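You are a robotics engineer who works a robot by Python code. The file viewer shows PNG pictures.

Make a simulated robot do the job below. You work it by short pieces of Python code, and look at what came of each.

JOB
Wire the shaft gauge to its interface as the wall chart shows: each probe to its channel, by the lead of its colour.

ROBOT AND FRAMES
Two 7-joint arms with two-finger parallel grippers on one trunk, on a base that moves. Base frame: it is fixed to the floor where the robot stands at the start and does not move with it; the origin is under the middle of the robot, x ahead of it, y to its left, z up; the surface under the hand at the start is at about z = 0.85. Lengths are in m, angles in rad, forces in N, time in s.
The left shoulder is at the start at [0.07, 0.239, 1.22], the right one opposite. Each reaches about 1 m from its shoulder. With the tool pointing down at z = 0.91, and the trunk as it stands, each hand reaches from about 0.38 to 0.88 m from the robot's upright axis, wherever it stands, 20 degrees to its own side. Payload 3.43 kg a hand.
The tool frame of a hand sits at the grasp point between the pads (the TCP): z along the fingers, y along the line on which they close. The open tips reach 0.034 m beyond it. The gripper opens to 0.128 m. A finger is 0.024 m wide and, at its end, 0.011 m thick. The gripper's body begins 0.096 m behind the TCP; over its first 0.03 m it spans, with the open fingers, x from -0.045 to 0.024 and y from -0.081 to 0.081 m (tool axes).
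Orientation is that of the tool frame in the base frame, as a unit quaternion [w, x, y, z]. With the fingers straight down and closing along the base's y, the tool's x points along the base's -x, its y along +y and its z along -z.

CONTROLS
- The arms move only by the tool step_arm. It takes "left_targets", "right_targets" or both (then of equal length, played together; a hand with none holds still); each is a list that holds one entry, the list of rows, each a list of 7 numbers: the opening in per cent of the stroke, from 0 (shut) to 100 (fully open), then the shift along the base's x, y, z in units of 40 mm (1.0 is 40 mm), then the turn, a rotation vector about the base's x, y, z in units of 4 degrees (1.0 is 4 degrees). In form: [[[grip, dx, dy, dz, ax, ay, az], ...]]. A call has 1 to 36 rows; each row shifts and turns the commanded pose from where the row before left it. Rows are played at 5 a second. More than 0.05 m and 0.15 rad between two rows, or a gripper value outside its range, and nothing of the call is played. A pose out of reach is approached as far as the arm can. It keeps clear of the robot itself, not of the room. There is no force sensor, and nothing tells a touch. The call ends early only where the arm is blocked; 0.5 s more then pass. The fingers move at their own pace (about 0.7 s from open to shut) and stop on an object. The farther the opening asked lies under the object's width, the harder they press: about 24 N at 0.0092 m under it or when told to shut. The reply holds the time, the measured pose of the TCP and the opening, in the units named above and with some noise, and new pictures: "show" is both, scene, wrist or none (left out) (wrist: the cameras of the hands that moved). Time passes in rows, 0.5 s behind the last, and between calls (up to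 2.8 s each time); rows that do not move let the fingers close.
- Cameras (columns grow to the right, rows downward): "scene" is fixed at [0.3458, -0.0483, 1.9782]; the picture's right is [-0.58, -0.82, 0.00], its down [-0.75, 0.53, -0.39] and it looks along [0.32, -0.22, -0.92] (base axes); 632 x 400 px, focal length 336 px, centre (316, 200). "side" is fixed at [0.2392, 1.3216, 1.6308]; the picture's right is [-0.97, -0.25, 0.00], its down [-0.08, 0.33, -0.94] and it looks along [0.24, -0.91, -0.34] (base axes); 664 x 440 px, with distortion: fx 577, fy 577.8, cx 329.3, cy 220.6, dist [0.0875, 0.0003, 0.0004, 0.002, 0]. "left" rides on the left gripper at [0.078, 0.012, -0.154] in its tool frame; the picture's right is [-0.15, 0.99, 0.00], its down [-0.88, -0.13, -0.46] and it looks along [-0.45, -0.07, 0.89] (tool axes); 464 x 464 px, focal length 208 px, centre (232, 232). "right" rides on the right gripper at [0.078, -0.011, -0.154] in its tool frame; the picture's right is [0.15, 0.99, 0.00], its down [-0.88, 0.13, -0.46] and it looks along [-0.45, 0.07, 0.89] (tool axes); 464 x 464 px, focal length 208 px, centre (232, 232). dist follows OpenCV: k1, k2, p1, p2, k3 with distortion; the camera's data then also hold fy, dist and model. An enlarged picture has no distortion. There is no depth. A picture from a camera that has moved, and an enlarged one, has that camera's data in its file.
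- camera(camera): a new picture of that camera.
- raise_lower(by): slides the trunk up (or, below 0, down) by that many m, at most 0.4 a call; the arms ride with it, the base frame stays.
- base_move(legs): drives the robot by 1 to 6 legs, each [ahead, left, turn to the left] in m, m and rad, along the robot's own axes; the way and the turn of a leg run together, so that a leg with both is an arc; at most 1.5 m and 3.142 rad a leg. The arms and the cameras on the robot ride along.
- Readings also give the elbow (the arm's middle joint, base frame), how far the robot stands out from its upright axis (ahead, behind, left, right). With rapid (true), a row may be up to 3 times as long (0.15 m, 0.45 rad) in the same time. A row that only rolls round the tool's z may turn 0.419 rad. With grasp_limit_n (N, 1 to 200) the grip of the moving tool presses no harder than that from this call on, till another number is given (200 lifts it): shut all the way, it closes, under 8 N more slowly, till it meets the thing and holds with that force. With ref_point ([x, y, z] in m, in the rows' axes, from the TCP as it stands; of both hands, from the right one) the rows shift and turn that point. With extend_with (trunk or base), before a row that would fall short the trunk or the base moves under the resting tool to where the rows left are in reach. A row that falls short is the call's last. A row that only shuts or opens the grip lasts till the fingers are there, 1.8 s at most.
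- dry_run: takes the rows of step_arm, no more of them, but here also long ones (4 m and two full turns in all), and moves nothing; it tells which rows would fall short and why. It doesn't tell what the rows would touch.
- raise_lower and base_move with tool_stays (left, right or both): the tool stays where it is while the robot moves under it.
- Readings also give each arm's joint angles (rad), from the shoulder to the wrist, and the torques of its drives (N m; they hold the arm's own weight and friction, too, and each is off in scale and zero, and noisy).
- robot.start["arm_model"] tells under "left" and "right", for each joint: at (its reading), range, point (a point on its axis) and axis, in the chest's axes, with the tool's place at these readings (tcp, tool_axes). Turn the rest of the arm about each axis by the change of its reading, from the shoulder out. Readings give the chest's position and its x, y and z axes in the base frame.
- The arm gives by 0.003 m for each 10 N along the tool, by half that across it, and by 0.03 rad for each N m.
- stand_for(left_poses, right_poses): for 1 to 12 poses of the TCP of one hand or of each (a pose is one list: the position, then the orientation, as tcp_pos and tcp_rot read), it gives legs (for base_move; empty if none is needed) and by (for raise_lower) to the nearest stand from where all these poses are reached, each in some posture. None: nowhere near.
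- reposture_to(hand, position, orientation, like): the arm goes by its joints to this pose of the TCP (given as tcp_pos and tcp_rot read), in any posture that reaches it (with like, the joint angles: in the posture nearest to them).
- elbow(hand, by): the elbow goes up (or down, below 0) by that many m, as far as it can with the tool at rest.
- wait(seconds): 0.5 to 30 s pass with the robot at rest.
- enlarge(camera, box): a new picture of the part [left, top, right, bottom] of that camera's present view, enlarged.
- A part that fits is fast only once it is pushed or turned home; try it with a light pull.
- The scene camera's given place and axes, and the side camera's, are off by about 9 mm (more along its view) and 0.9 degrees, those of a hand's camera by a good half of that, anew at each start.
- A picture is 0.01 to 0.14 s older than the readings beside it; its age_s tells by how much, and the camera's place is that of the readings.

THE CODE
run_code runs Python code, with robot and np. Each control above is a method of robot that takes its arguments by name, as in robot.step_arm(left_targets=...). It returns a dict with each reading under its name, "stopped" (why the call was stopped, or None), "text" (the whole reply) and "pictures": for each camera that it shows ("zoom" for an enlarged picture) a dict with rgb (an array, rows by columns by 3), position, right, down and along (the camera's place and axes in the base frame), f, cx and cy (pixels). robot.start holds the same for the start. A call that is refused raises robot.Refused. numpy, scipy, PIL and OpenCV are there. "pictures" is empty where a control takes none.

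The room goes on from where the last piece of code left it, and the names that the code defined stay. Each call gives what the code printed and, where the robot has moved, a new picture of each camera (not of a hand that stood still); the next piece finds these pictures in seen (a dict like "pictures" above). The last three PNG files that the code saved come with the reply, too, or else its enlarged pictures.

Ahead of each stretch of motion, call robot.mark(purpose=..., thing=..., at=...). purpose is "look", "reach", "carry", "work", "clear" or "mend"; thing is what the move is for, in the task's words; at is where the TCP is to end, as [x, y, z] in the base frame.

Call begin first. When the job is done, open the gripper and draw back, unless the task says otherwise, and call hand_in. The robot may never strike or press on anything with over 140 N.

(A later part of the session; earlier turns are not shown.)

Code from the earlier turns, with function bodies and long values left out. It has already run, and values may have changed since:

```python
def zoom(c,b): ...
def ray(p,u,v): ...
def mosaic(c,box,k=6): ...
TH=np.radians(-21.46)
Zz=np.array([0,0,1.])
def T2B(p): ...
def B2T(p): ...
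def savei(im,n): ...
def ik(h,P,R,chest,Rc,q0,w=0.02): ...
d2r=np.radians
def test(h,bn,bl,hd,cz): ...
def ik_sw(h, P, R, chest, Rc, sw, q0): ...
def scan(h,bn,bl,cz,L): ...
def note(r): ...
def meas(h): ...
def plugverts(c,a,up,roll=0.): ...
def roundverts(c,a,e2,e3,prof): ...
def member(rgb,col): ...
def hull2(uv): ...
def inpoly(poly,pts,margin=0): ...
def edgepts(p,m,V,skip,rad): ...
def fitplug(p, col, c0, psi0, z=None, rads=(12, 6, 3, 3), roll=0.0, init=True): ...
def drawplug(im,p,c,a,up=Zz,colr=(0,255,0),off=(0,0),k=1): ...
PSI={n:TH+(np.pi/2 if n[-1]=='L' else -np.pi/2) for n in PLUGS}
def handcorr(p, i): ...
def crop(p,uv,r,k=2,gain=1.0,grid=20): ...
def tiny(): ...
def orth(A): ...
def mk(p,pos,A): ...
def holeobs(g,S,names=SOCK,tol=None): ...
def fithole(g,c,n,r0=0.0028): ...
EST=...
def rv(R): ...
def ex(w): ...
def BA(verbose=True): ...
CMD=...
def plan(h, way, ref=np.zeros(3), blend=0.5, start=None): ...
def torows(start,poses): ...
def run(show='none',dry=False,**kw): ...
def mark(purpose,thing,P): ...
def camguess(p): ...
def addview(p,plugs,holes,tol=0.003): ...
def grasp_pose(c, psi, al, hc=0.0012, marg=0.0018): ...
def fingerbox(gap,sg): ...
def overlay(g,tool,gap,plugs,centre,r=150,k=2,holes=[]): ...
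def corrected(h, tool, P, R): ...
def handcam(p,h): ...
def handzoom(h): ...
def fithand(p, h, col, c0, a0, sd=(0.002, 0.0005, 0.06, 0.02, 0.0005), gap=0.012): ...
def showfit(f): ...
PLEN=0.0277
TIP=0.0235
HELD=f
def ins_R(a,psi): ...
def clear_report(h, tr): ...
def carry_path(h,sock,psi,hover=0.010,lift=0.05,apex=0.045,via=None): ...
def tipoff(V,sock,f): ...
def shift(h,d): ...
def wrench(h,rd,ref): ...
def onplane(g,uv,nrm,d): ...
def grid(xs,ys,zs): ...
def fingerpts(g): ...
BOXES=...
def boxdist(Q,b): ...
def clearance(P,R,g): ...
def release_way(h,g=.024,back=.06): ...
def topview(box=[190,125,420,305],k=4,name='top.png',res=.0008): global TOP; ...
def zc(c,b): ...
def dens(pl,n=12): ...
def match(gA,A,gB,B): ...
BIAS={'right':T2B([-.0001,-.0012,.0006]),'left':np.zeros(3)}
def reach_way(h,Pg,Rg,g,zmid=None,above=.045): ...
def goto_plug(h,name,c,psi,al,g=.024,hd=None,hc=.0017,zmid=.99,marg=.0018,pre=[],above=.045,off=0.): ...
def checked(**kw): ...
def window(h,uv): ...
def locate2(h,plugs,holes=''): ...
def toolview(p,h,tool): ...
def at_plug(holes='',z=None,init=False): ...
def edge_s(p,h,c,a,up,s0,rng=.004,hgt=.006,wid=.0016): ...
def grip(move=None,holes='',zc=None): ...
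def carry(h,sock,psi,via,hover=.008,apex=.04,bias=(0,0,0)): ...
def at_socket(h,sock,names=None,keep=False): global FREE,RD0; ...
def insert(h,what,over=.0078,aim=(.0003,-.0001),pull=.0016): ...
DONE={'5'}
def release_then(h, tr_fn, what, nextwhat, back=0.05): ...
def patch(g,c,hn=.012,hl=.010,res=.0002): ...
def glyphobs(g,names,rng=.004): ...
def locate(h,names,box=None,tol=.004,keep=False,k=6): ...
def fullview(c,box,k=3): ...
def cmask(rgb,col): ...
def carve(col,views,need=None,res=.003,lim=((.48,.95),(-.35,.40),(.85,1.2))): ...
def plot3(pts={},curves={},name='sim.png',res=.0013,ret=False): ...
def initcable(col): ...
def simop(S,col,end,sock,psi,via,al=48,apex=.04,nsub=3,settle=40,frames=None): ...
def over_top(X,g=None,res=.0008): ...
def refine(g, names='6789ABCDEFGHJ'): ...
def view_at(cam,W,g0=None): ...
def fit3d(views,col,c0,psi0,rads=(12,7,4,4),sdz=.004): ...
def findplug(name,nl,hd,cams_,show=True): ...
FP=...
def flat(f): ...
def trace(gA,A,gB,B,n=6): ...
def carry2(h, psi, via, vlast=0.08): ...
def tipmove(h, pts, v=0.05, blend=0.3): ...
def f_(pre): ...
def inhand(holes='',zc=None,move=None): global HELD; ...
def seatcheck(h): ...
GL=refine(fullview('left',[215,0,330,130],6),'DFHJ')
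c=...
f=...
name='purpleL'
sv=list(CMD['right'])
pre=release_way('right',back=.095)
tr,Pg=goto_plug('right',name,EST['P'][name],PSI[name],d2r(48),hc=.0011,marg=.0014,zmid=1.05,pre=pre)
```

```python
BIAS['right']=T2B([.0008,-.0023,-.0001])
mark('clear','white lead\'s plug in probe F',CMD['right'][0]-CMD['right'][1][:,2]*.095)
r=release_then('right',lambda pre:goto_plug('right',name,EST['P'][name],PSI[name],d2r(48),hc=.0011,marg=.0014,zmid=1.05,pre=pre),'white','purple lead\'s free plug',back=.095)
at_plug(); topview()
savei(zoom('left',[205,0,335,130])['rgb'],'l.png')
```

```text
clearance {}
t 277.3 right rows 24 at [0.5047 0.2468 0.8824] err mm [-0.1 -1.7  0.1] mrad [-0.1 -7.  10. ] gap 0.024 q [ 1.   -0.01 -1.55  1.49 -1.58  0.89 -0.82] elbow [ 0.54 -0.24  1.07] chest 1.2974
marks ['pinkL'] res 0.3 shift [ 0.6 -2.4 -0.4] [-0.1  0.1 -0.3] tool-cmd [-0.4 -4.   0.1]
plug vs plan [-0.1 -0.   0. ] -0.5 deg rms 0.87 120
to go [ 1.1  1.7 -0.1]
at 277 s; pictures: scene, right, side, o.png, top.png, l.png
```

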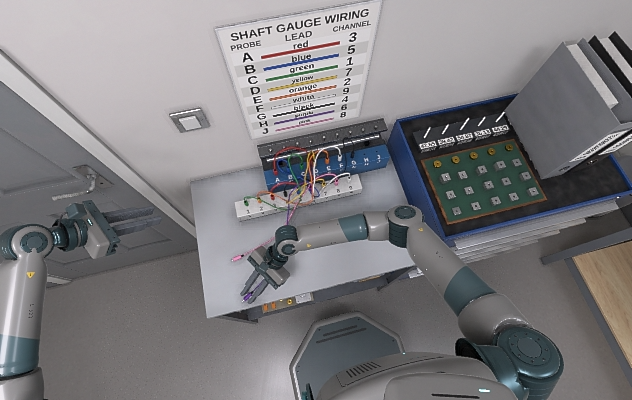

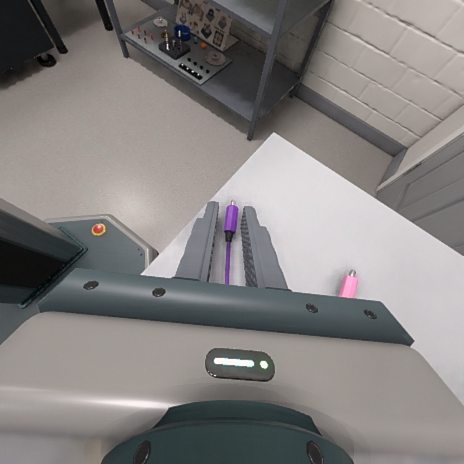

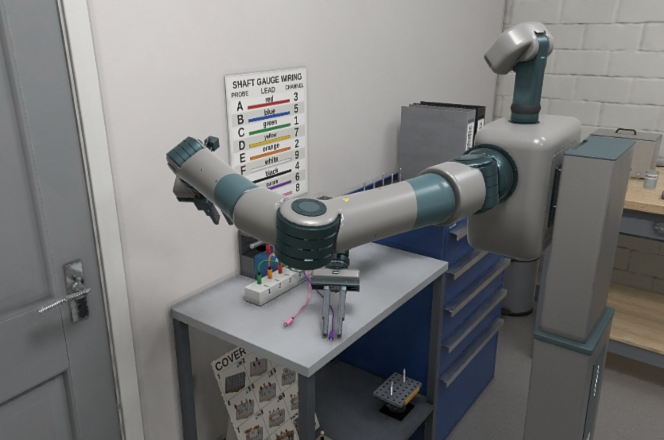

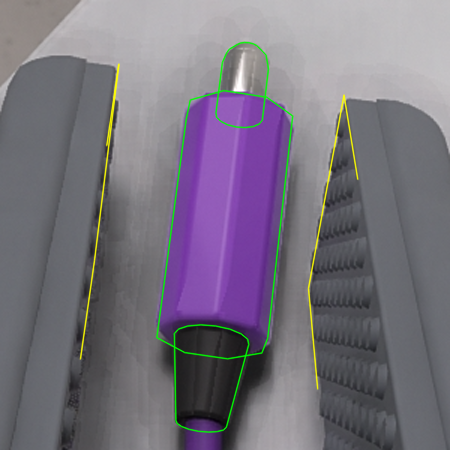

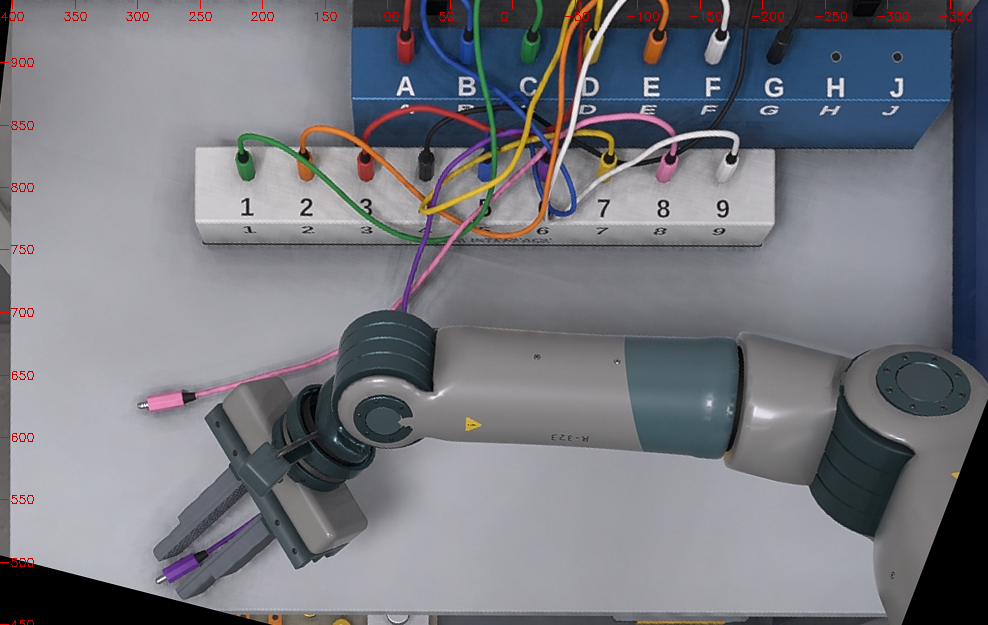

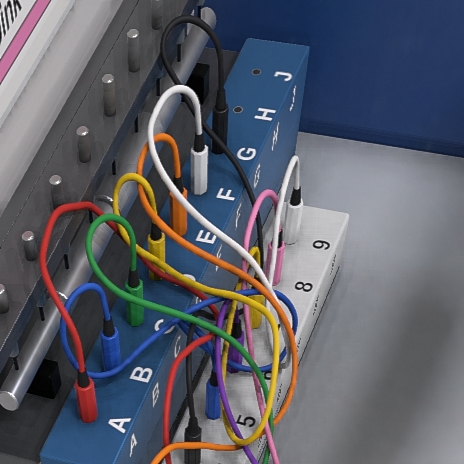

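```python
Ls=camguess(mosaic('left',[235,45,315,165],3)) if True else None
print(Ls['rgb'].shape)
savei(Ls['rgb'],'l.png')
Sc=camguess(mosaic('scene',[270,165,345,220],2)); print(Sc['rgb'].shape); savei(Sc['rgb'],'s.png')
```

```text
(360, 240, 3)
(110, 150, 3)
at 277 s; pictures: l.png, s.png
```

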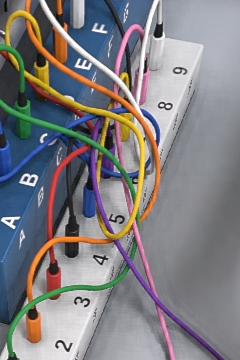

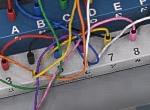

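```python
Ls=camguess(mosaic('left',[235,40,315,165],8)); savei(Ls['rgb'],'l.png')
Sc=camguess(mosaic('scene',[245,145,365,230],9)); savei(Sc['rgb'],'s.png')
```

```text
at 277 s; pictures: l.png, s.png
```

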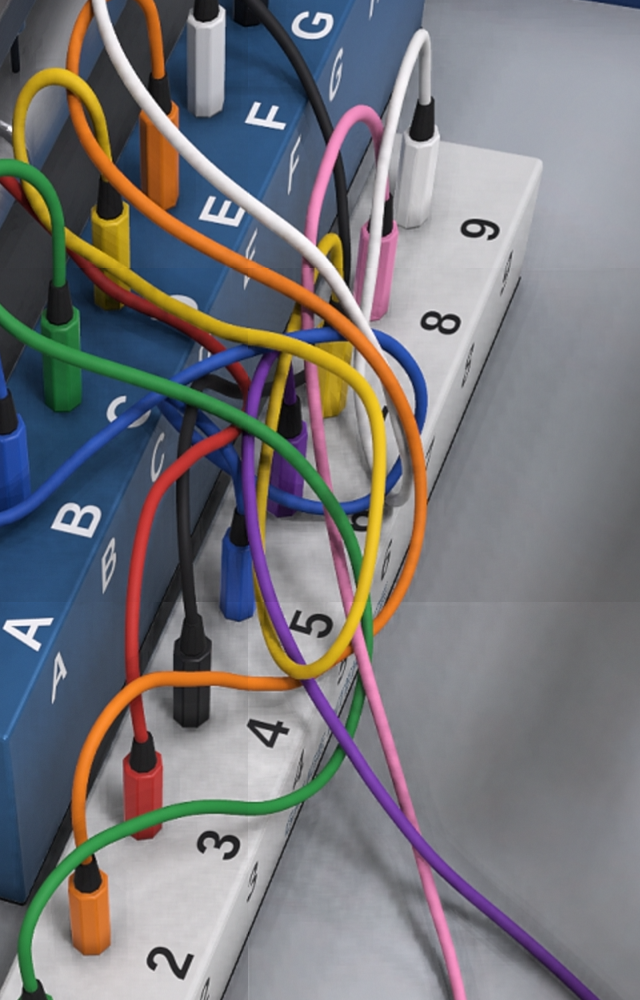

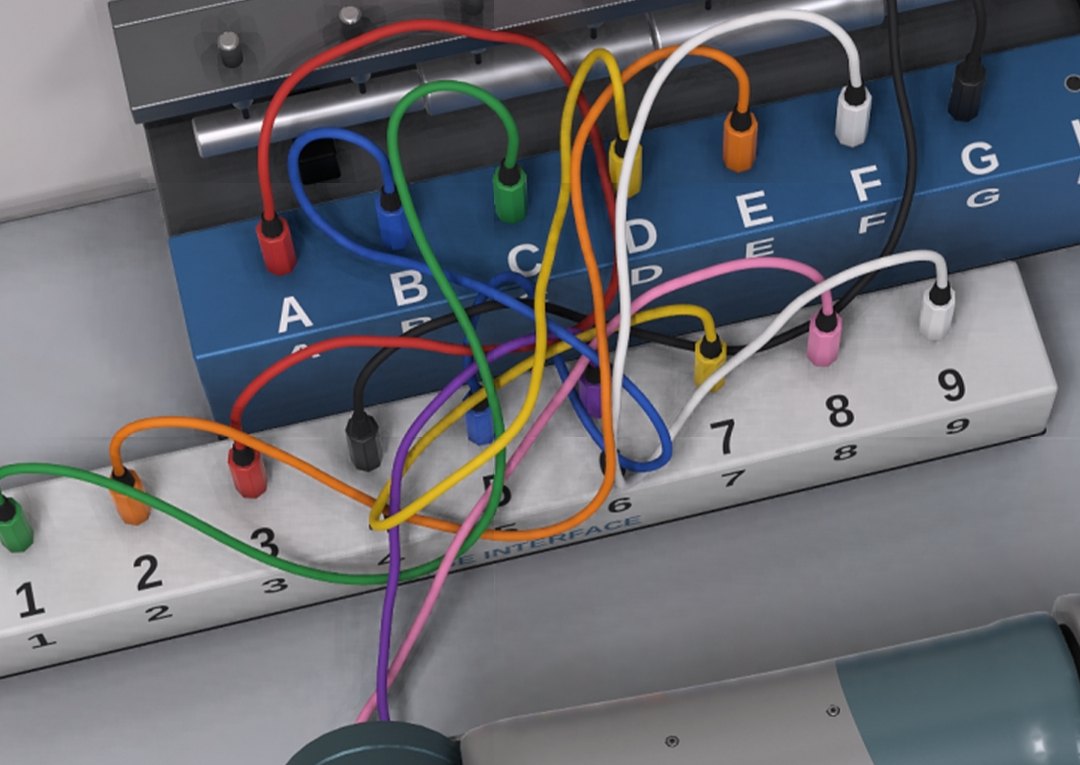

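```python
mark('reach','purple lead\'s free plug',CMD['right'][0])
grip(move=T2B([.0008,.0013,-.0003]))
b=np.array([.0016,.001,.001])
S=B2T(EST['S']['H']); print(S)
via=[(.50,.255,.925,.12,.15),(.59,.10,1.0,.42,.19),(.675,-.07,1.025,.70,.19),(.765,-.205,1.025,.92,.17),tuple(b+[S[0]-.012,S[1],.995])+(1.,.13),tuple(b+[S[0],S[1],S[2]+.03])+(1.,.09),tuple(b+[S[0],S[1],S[2]+.007])+(1.,.06)]
tr=carry2('right',0.,via); checked(right=tr); print(len(tr))
tip=HELD['c']+HELD['a']*TIP
for i,(p,R,g) in enumerate(tr): print(i,np.round(B2T(p+R@tip),3),g)
```

```text
t 278.0 right rows 2 at [0.5046 0.2491 0.8803] err mm [-1.1 -0.7 -1.7] mrad [-1.7 -3.7  8.5] gap 0.0121 q [ 1.   -0.02 -1.55  1.48 -1.57  0.89 -0.83] elbow [ 0.54 -0.24  1.07] chest 1.2974
marks ['pinkL'] res 0.3 shift [ 2.  -1.9  0.2] [-0.  -0.1 -0.2] tool-cmd [ 0.7 -2.8 -0.3]
front 0.68 (33) rear 0.40 (19) len 27.98
in hand [-5.2  0.  33.5] pitch 48.0 C2 margin 2.2 axis over C1 5.2
[ 0.8668 -0.2367  0.9294]
min clearance {'rail': array([ 30.2, 115. ]), 'blue': array([ 19.6, 132. ])}
29
0 [0.483 0.288 0.86 ] 0.0
1 [0.485 0.284 0.873] 0.0
2 [0.49  0.274 0.894] 0.0
3 [0.5   0.257 0.916] 0.0
4 [0.513 0.233 0.934] 0.0
5 [0.529 0.205 0.949] 0.0
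6 [0.546 0.176 0.963] 0.0
7 [0.563 0.146 0.978] 0.0
8 [0.58  0.116 0.991] 0.0
9 [0.597 0.085 1.001] 0.0
10 [0.614 0.053 1.007] 0.0
11 [0.63  0.02  1.012] 0.0
12 [ 0.646 -0.013  1.017] 0.0
13 [ 0.663 -0.045  1.021] 0.0
14 [ 0.68  -0.076  1.024] 0.0
15 [ 0.698 -0.105  1.025] 0.0
16 [ 0.717 -0.132  1.025] 0.0
17 [ 0.735 -0.16   1.025] 0.0
18 [ 0.754 -0.186  1.024] 0.0
19 [ 0.774 -0.204  1.021] 0.0
20 [ 0.796 -0.216  1.015] 0.0
21 [ 0.819 -0.223  1.008] 0.0
22 [ 0.841 -0.23   1.   ] 0.0
23 [ 0.856 -0.234  0.988] 0.0
24 [ 0.864 -0.236  0.973] 0.0
25 [ 0.867 -0.236  0.959] 0.0
26 [ 0.868 -0.236  0.947] 0.0
27 [ 0.868 -0.236  0.94 ] 0.0
28 [ 0.868 -0.236  0.937] 0.0
at 278 s; pictures: scene, right, side, o.png
```

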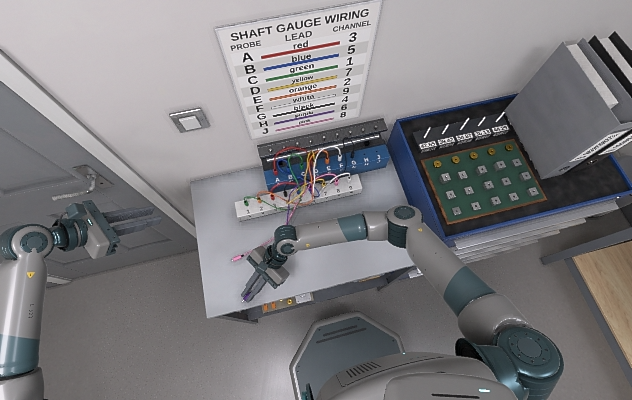

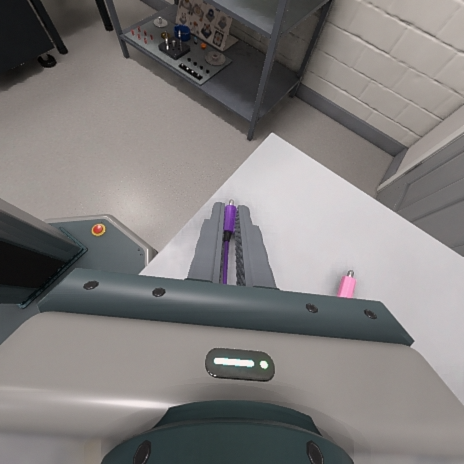

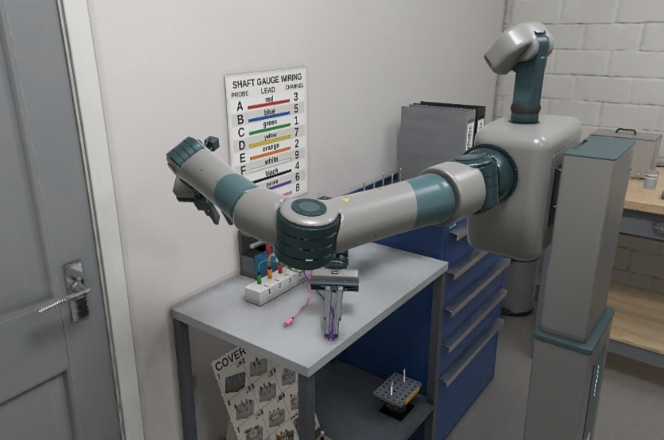

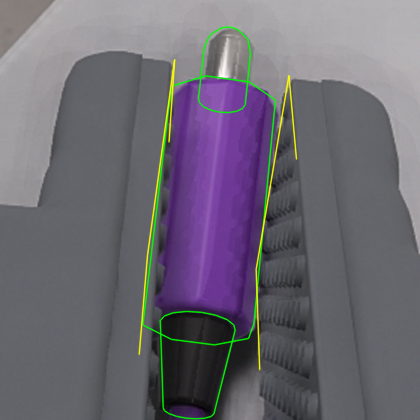

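```python
g=camguess(dict(seen['scene'],cam='scene'))
def onz(g,u,v,z):
    d=ray(g,u,v); t=(z-g['position'][2])/d[2]; return B2T(g['position']+t*d)
for u,v,z in [(545,177,.945),(507,108,.945),(610,110,1.26),(562,42,1.26)]: print(np.round(onz(g,u,v,z),3))
print(BOXES)
print(robot.dry_run(right_targets=[torows(CMD['right'],tr)])['text'])
```

```text
[ 0.621 -0.804  0.945]
[ 0.915 -0.808  0.945]
[ 0.665 -0.795  1.26 ]
[ 0.908 -0.794  1.26 ]
{'white': ([0.7555, -0.1995, np.float64(0.8495770704097487)], [0.815, 0.247, np.float64(0.8944894073742578)]), 'blue': ([0.835, -0.321, np.float64(0.8495770704097487)], [0.89, 0.125, np.float64(0.9294455650001588)]), 'rail': ([0.904, -0.325, np.float64(0.8495770704097487)], [0.96, 0.127, 1.015]), 'cab': ([0.47, -0.9, 0], [0.96, -0.368, 0.957]), 'wall': ([0.955, -1, 0], [1.2, 1, 2])}
every row is in reach
at 278 s; pictures: scene, side
```

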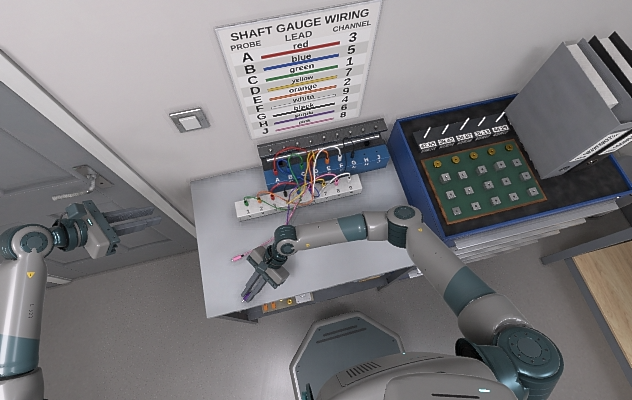

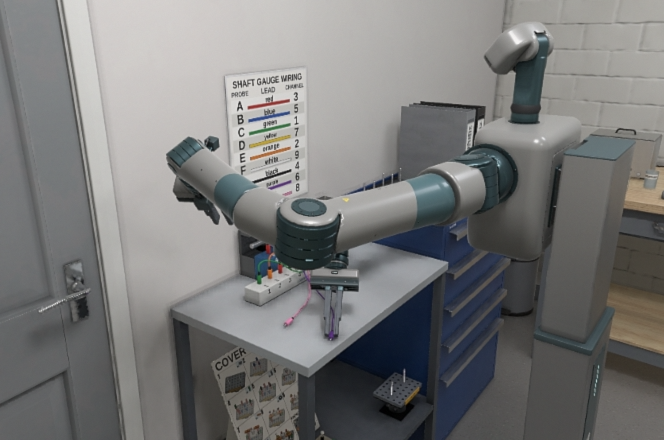

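```python
mark('carry','purple lead\'s plug to probe H',tr[-1][0])
r=run(right=tr[:18]); TR2=tr[18:]
def slipnow():
    p=handzoom('right'); c,a,up=HELD['c'],HELD['a'],HELD['up']
    s1,g1=edge_s(p,'right',c,a,up,PLEN/2,.003); s2,g2=edge_s(p,'right',c,a,up,-PLEN/2,.003); r2,_=edge_s(HELD['pic'],'right',c,a,up,-PLEN/2,.003); r1,_=edge_s(HELD['pic'],'right',c,a,up,PLEN/2,.003)
    print('slip front %.2f (%.0f) rear %.2f (%.0f)'%((s1-r1)*1e3,g1,(s2-r2)*1e3,g2))
slipnow()
savei(mosaic('left',[205,0,335,165],5)['rgb'],'l.png'); savei(mosaic('scene',[225,135,405,260],6)['rgb'],'s.png')
```

```text
t 282.3 right rows 18 at [ 0.7192 -0.1643  1.0751] err mm [ 0.4 -1.1  0.7] mrad [-5.9 -0.3  2. ] gap 0.0121 q [ 1.7   0.62 -1.8   2.15 -2.09  1.36 -1.35] elbow [ 0.55 -0.5   1.34] chest 1.3015
slip front -0.04 (26) rear -0.80 (20)
at 282 s; pictures: scene, right, side, l.png, s.png
```

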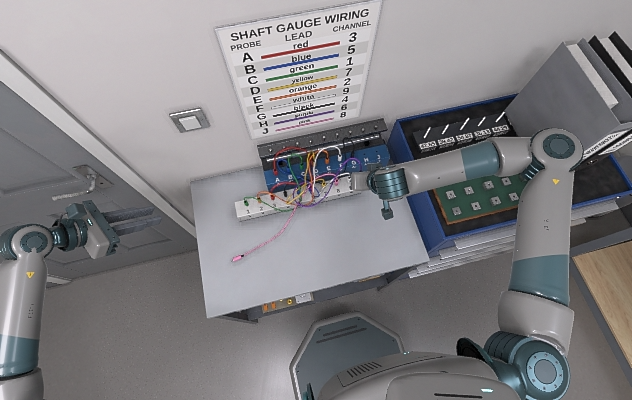

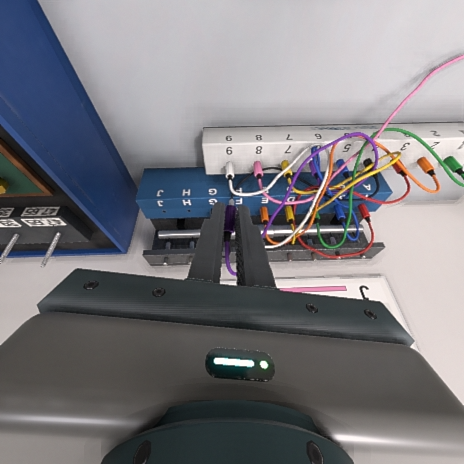

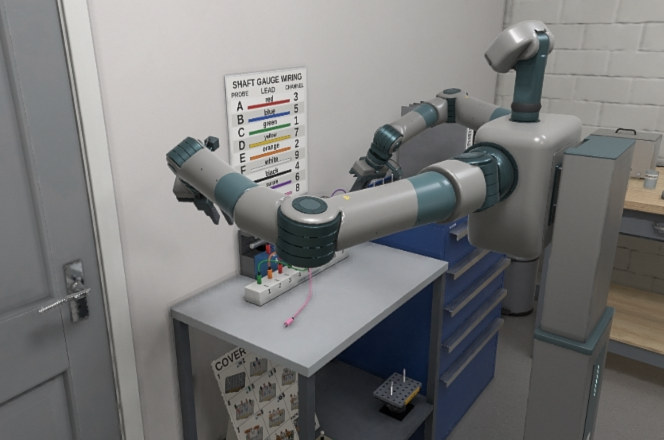

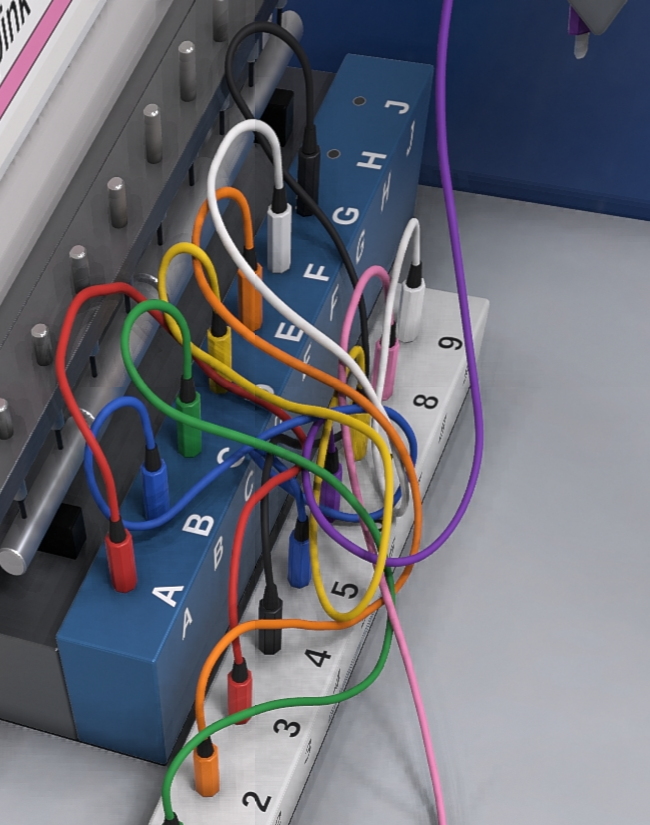

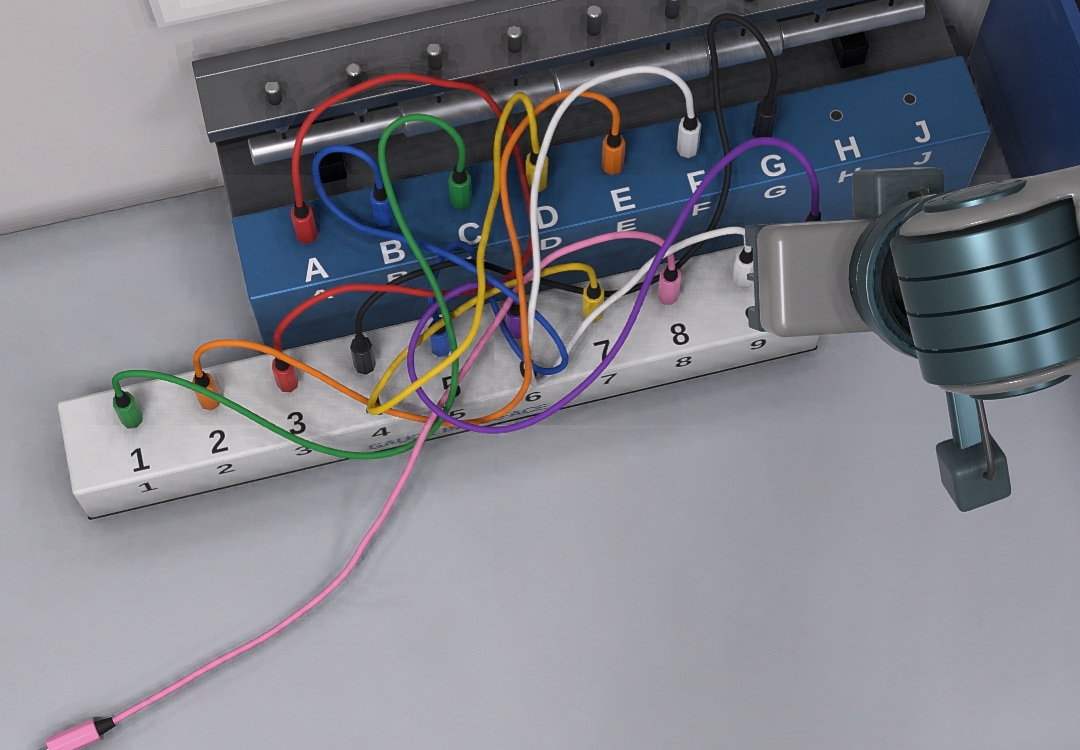

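```python
mark('carry','purple lead\'s plug to probe H',TR2[-1][0])
r=run(right=TR2)
V=at_socket('right','H'); print(HELD['d'])
savei(mosaic('left',[205,0,335,165],5)['rgb'],'l.png'); savei(zoom('right',[150,110,310,270])['rgb'],'r.png')
```

```text
t 284.9 right rows 11 at [ 0.8417 -0.2371  0.9821] err mm [-0.4 -1.4 -0.3] mrad [-4.7 -2.2  6.1] gap 0.0121 q [ 1.53  0.68 -1.92  1.85 -2.5   1.07 -1.6 ] elbow [ 0.54 -0.52  1.28] chest 1.3012
slip front -0.04 (9) rear -0.84 (49)
holes  glyphs FGHJ px 0.10 max 0.2 shift [-1.9  0.7 -0.6] [0.1 0.1 0.1] tool-cmd [-1.9 -0.6 -0.9]
tip - socket (n,l,z) mm [-0.36  0.34  7.09] lean deg [-0.  -0.2]
[-0.0004  0.0003  0.0071]
at 285 s; pictures: scene, right, side, o.png, l.png, r.png
```

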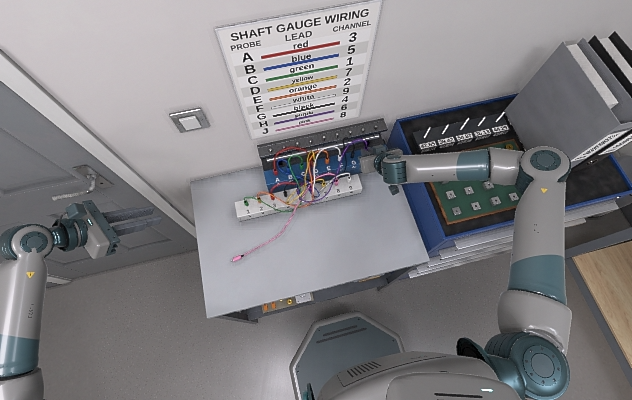

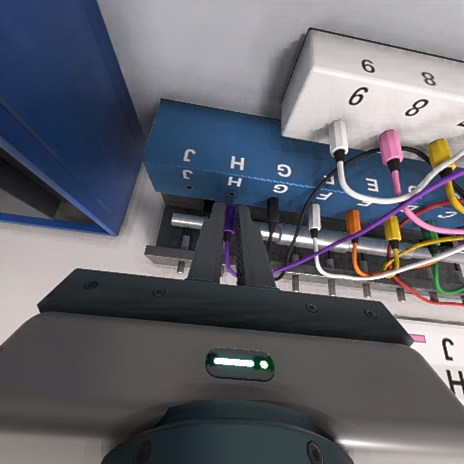

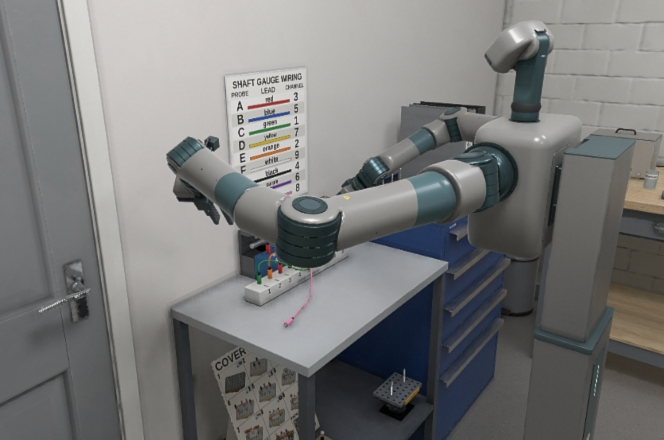

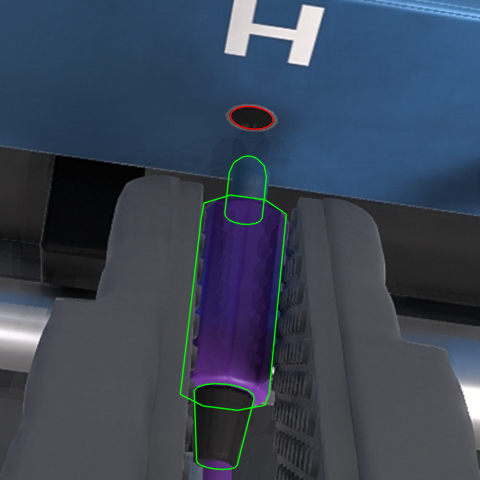

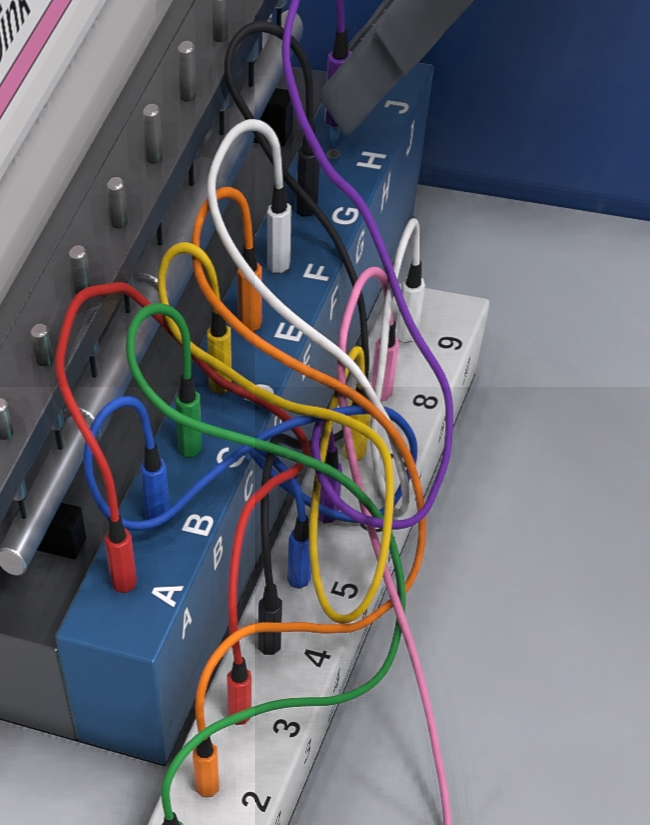

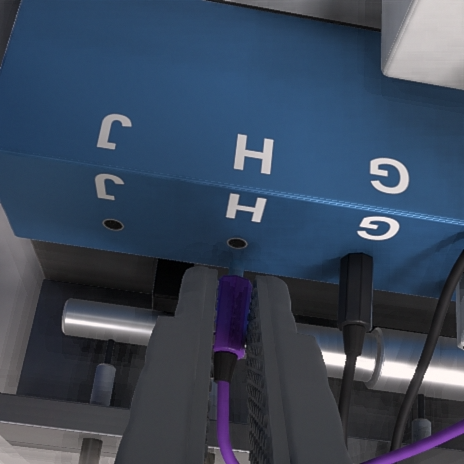

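```python
insert('right','purple lead\'s plug into probe H',aim=(.0003,-.0001))
savei(mosaic('left',[205,0,335,165],5)['rgb'],'l.png')
```

```text
t 287.3 right rows 10 at [ 0.8422 -0.2375  0.9648] err mm [-0.6 -1.3 -2. ] mrad [-2.2  0.9  9.6] gap 0.0118 q [ 1.5   0.67 -1.92  1.83 -2.53  1.06 -1.6 ] elbow [ 0.53 -0.52  1.26] chest 1.301
slip front -0.60 (7) rear -1.12 (52) force [-2.2 -1.6  3.5]
holes  glyphs FGHJ px 0.15 max 0.3 shift [-0.8  0.2 -0.4] [ 0.3  0.1 -0.2] tool-cmd [-1.6 -0.8 -2.3]
tip - socket (n,l,z) mm [ 0.6  -0.18 -9.91] lean deg [-0.1 -0.1]
lag vs free mm [ 0.4 -0.2 -1.4]
at 287 s; pictures: scene, right, side, o.png, l.png
```

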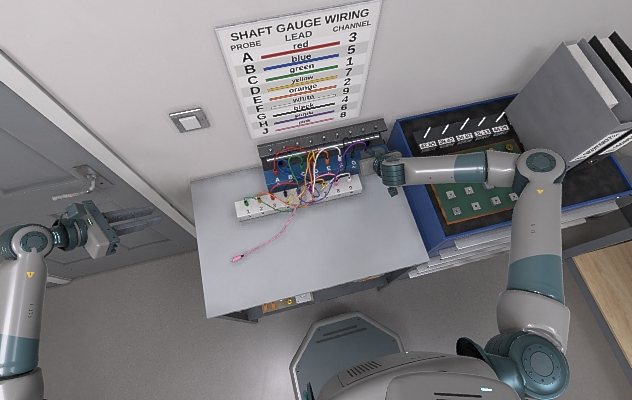

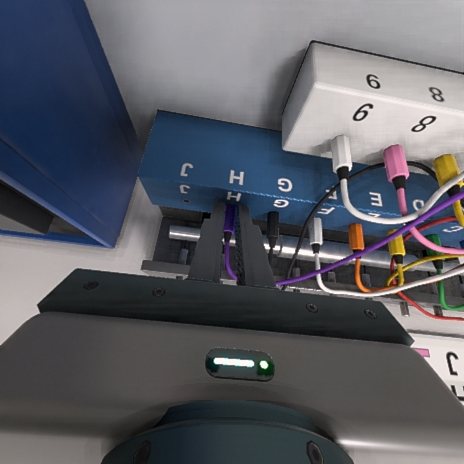

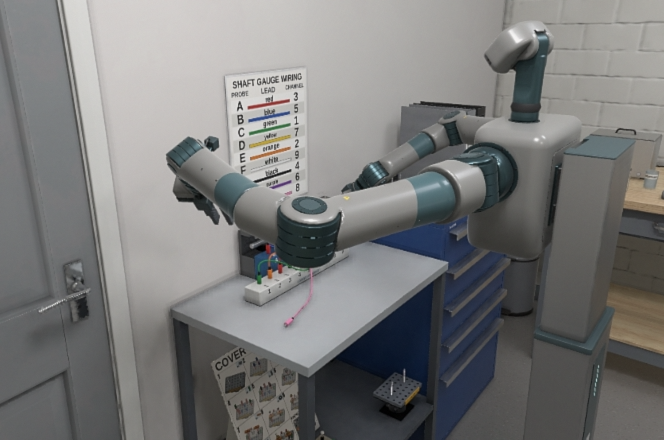

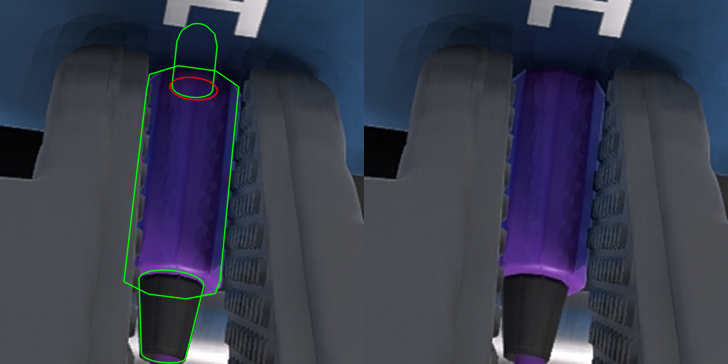

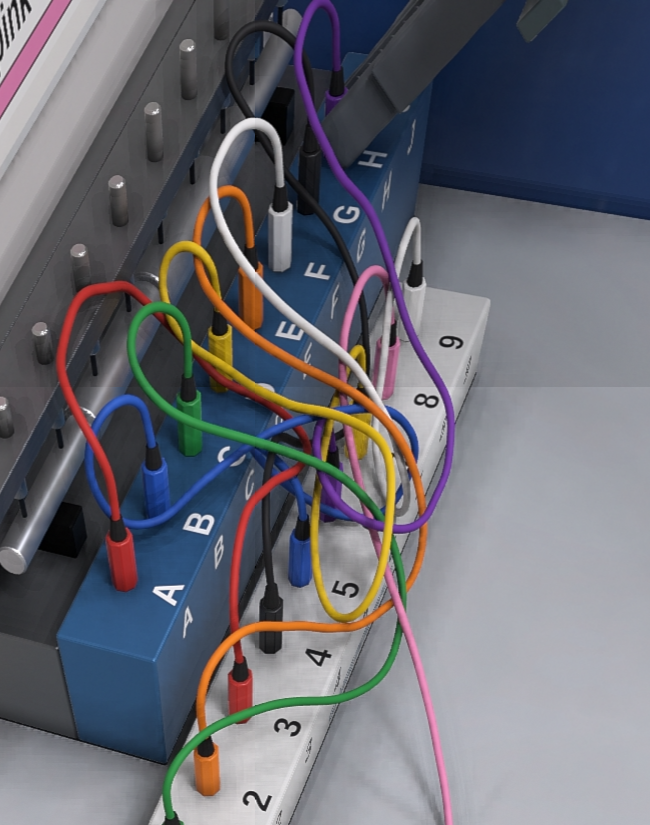

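```python
DONE.add('H')
name='pinkL'
f=findplug(name,(.6284,.276),100,[('scene',None),('left',GL),('side',None)]); FP[name]=f
print('  before',np.round(B2T(EST['P'][name]),4), np.degrees(PSI[name]-TH))
c=f['c'].copy(); c[2]=EST['zp']; EST['P'][name]=c; PSI[name]=f['psi']
BIAS['right']=T2B([.0004,-.003,-.0001])
sv=list(CMD['right']); CMD['right'][2]=.012; pre=release_way('right',back=.11)
tr,Pg=goto_plug('right',name,EST['P'][name],PSI[name],d2r(48),hc=.0011,marg=.0014,zmid=1.065,pre=pre); CMD['right']=sv
for i,(p,R,g) in enumerate(tr): print(i,np.round(B2T(p),3),np.round(B2T(p+R[:,2]*.034),3),round(g,3))
run(right=tr,dry=True);
savei(f['im'],'o.png'); Sc=camguess(mosaic('scene',[225,135,405,270],6)); savei(Sc['rgb'],'s.png')
Ls=camguess(mosaic('left',[225,0,355,300],4)); savei(Ls['rgb'],'l.png')
```

```text
Traceback (most recent call last):
  File "code121", line 3, in <module>
    f=findplug(name,(.6284,.276),100,[('scene',None),('left',GL),('side',None)]); FP[name]=f
  File "code53", line 33, in findplug
    f=fit3d(vs,name[:-1],f['c'],f['psi'],rads=(7,5,4,4))
                         ~^^^^^
TypeError: 'NoneType' object is not subscriptable
at 287 s; pictures: 1235_zoom.png, 1236_zoom.png, 1238_zoom.png
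```

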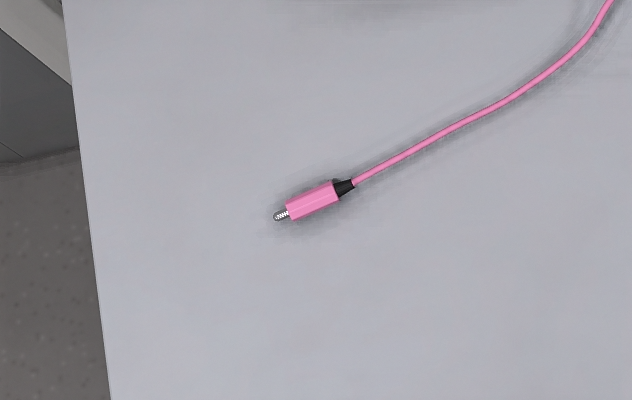

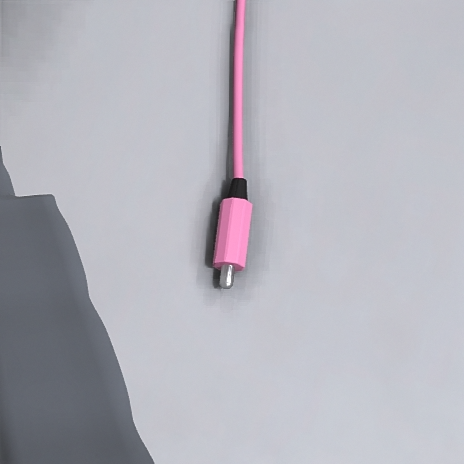

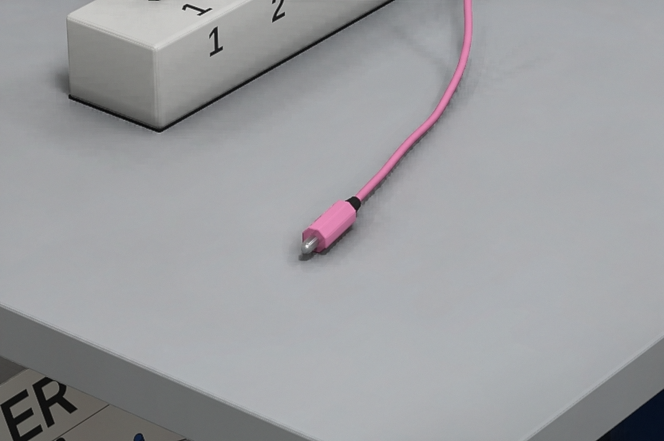

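```python
c0=T2B([.6275,.2775,EST['zp']]); vs=[view_at(c,c0,g) for c,g in [('scene',None),('left',GL),('side',None)]]
f=fit3d(vs,'pink',c0,PSI[name],rads=(7,5,4,4))
print(np.round(B2T(f['c']),4),'heading %.1f pitch %.1f rms %.2f'%(np.degrees(f['psi']-TH),np.degrees(f['pitch']),f['rms']))
f['im']=np.hstack([overlay(g,None,0,[(f['c'],f['a'],Zz)],f['c'],60,2) for g in vs]); FP[name]=f
c=f['c'].copy(); c[2]=EST['zp']; EST['P'][name]=c; PSI[name]=f['psi']
BIAS['right']=T2B([.0004,-.003,-.0001])
sv=list(CMD['right']); CMD['right'][2]=.012; pre=release_way('right',back=.11)
tr,Pg=goto_plug('right',name,EST['P'][name],PSI[name],d2r(48),hc=.0011,marg=.0014,zmid=1.065,pre=pre); CMD['right']=sv
for i,(p,R,g) in enumerate(tr): print(i,np.round(B2T(p),3),np.round(B2T(p+R[:,2]*.034),3),round(g,3))
run(right=tr,dry=True);
savei(f['im'],'o.png'); Sc=camguess(mosaic('scene',[225,135,405,270],6)); savei(Sc['rgb'],'s.png')
Ls=camguess(mosaic('left',[225,0,355,300],4)); savei(Ls['rgb'],'l.png')
```

```text
[0.6278 0.2774 0.8557] heading 100.6 pitch 0.3 rms 0.51
clearance {'white': (np.float64(87.8), 37)}
0 [ 0.843 -0.236  0.967] [ 0.866 -0.236  0.941] 0.014
1 [ 0.842 -0.236  0.967] [ 0.865 -0.236  0.942] 0.018
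2 [ 0.836 -0.236  0.974] [ 0.858 -0.236  0.949] 0.022
3 [ 0.82  -0.236  0.991] [ 0.843 -0.236  0.966] 0.024
4 [ 0.8   -0.236  1.013] [ 0.823 -0.236  0.988] 0.024
5 [ 0.781 -0.234  1.034] [ 0.804 -0.234  1.009] 0.024
6 [ 0.767 -0.219  1.047] [ 0.788 -0.219  1.021] 0.024
7 [ 0.757 -0.192  1.051] [ 0.776 -0.192  1.024] 0.024
8 [ 0.748 -0.162  1.053] [ 0.765 -0.16   1.024] 0.024
9 [ 0.74  -0.131  1.055] [ 0.754 -0.128  1.025] 0.024
10 [ 0.731 -0.1    1.058] [ 0.743 -0.096  1.026] 0.024
11 [ 0.723 -0.069  1.06 ] [ 0.732 -0.064  1.027] 0.024
12 [ 0.714 -0.039  1.062] [ 0.721 -0.032  1.029] 0.024
13 [ 0.706 -0.008  1.062] [0.71  0.001 1.03 ] 0.024
14 [0.696 0.026 1.054] [0.699 0.037 1.022] 0.024
15 [0.686 0.062 1.037] [0.687 0.076 1.006] 0.024
16 [0.676 0.1   1.016] [0.675 0.115 0.986] 0.024
17 [0.665 0.137 0.996] [0.663 0.155 0.967] 0.024
18 [0.655 0.174 0.975] [0.652 0.194 0.947] 0.024
19 [0.645 0.212 0.954] [0.64  0.234 0.929] 0.024
20 [0.636 0.243 0.933] [0.631 0.267 0.909] 0.024
21 [0.632 0.258 0.911] [0.627 0.283 0.888] 0.024
22 [0.631 0.26  0.893] [0.627 0.285 0.871] 0.024
23 [0.631 0.26  0.885] [0.627 0.285 0.862] 0.024
24 [0.631 0.26  0.882] [0.627 0.285 0.86 ] 0.024
25 rows: every row is in reach
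at 287 s; pictures: scene, side, o.png, s.png, l.png
```

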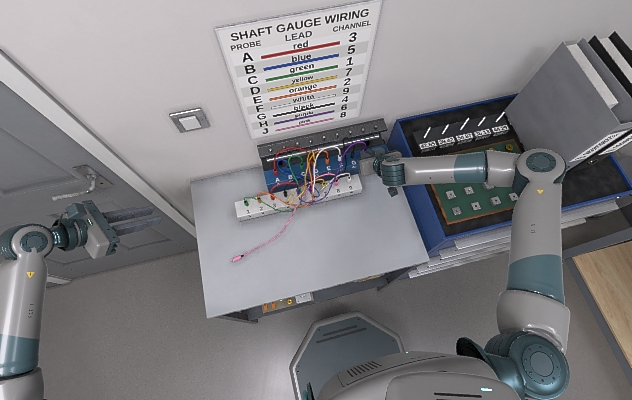

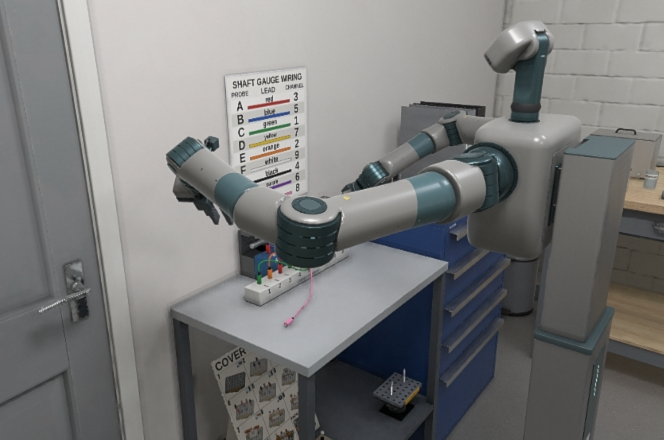

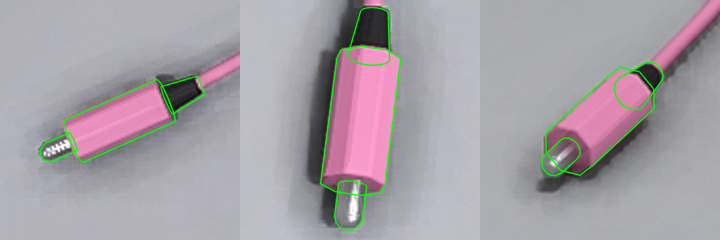

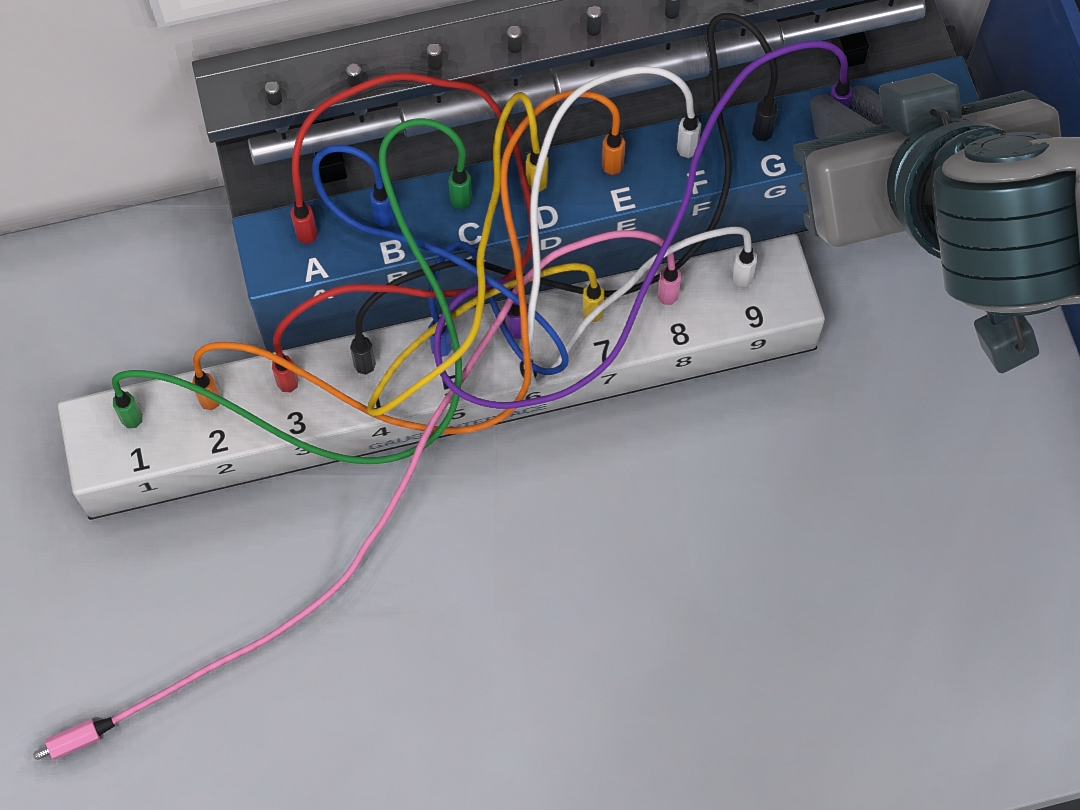

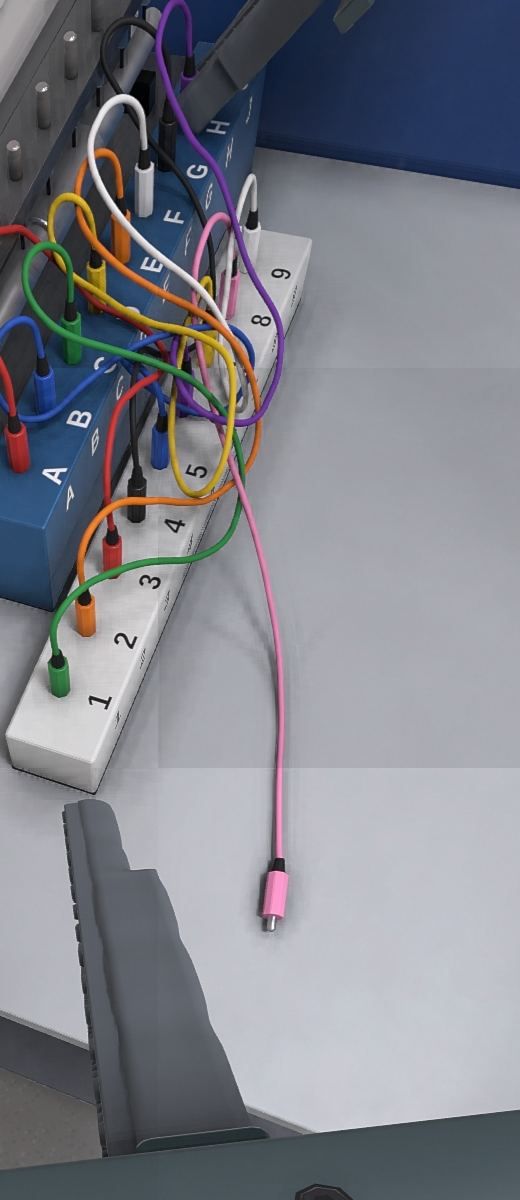

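```python
A=[(671,268),(670,250),(650,237),(620,235),(570,248),(530,278),(490,330),(455,385),(425,440),(395,500),(350,565),(290,625),(200,675),(115,720)]
Bp=[(235,258),(232,225),(215,215),(200,235),(195,290),(203,360),(215,415),(235,470),(262,560),(278,650),(281,750),(279,860)]
X=trace(Sc,A,Ls,Bp); print(len(X)*.02); print(np.round(X,3))
A=[(844,85),(843,58),(815,44),(770,52),(730,85),(705,135),(688,205),(655,270),(620,350),(570,390),(510,405),(460,393),(438,360),(440,325),(470,292)]
Bp=[(190,55),(188,20),(176,2),(163,20),(163,60),(180,115),(215,165),(232,225),(255,275),(280,330),(275,390),(245,423),(205,415),(180,385),(177,350)]
X2=trace(Sc,A,Ls,Bp); print(len(X2)*.02); print(np.round(X2,3))
```

```text
0.46
[[ 0.793 -0.113  0.939]
 [ 0.798 -0.107  0.957]
 [ 0.801 -0.092  0.969]
 [ 0.806 -0.076  0.965]
 [ 0.802 -0.057  0.969]
 [ 0.796 -0.039  0.965]
 [ 0.788 -0.022  0.957]
 [ 0.779 -0.007  0.948]
 [ 0.769  0.007  0.937]
 [ 0.757  0.021  0.928]
 [ 0.745  0.034  0.921]
 [ 0.733  0.047  0.912]
 [ 0.721  0.06   0.902]
 [ 0.709  0.073  0.892]
 [ 0.698  0.086  0.882]
 [ 0.688  0.101  0.873]
 [ 0.679  0.117  0.865]
 [ 0.671  0.134  0.858]
 [ 0.663  0.152  0.854]
 [ 0.657  0.171  0.853]
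 [ 0.651  0.19   0.854]
 [ 0.646  0.209  0.854]
 [ 0.64   0.228  0.855]]
0.44
[[ 0.869 -0.236  0.97 ]
 [ 0.872 -0.231  0.989]
 [ 0.878 -0.217  0.998]
 [ 0.876 -0.198  1.003]
 [ 0.87  -0.179  1.005]
 [ 0.861 -0.162  1.   ]
 [ 0.849 -0.149  0.991]
 [ 0.834 -0.139  0.982]
 [ 0.819 -0.13   0.974]
 [ 0.805 -0.119  0.964]
 [ 0.793 -0.107  0.954]
 [ 0.779 -0.095  0.946]
 [ 0.765 -0.083  0.939]
 [ 0.752 -0.069  0.934]
 [ 0.743 -0.052  0.929]
 [ 0.737 -0.032  0.928]
 [ 0.734 -0.014  0.934]
 [ 0.737  0.005  0.935]
 [ 0.748  0.02   0.936]
 [ 0.764  0.028  0.944]
 [ 0.781  0.023  0.952]
 [ 0.792  0.008  0.958]]
at 287 s; pictures: none, as the robot has not moved
```

```python
mark('clear','purple lead\'s plug in probe H',CMD['right'][0]-CMD['right'][1][:,2]*.11)
r=release_then('right',lambda pre:goto_plug('right',name,EST['P'][name],PSI[name],d2r(48),hc=.0011,marg=.0014,zmid=1.06,pre=pre),'purple','pink lead\'s free plug',back=.105)
savei(handzoom('right')['rgb'],'o.png')
```

```text
clearance {'white': (np.float64(87.8), 37)}
t 293.0 right rows 25 at [0.6307 0.2564 0.8816] err mm [-0.5 -3.5 -0.7] mrad [3.3 2.1 2.9] gap 0.0244 q [ 1.02 -0.02 -1.47  1.29 -1.66  0.78 -0.66] elbow [ 0.55 -0.23  1.08] chest 1.2995
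at 293 s; pictures: scene, right, side, o.png
```

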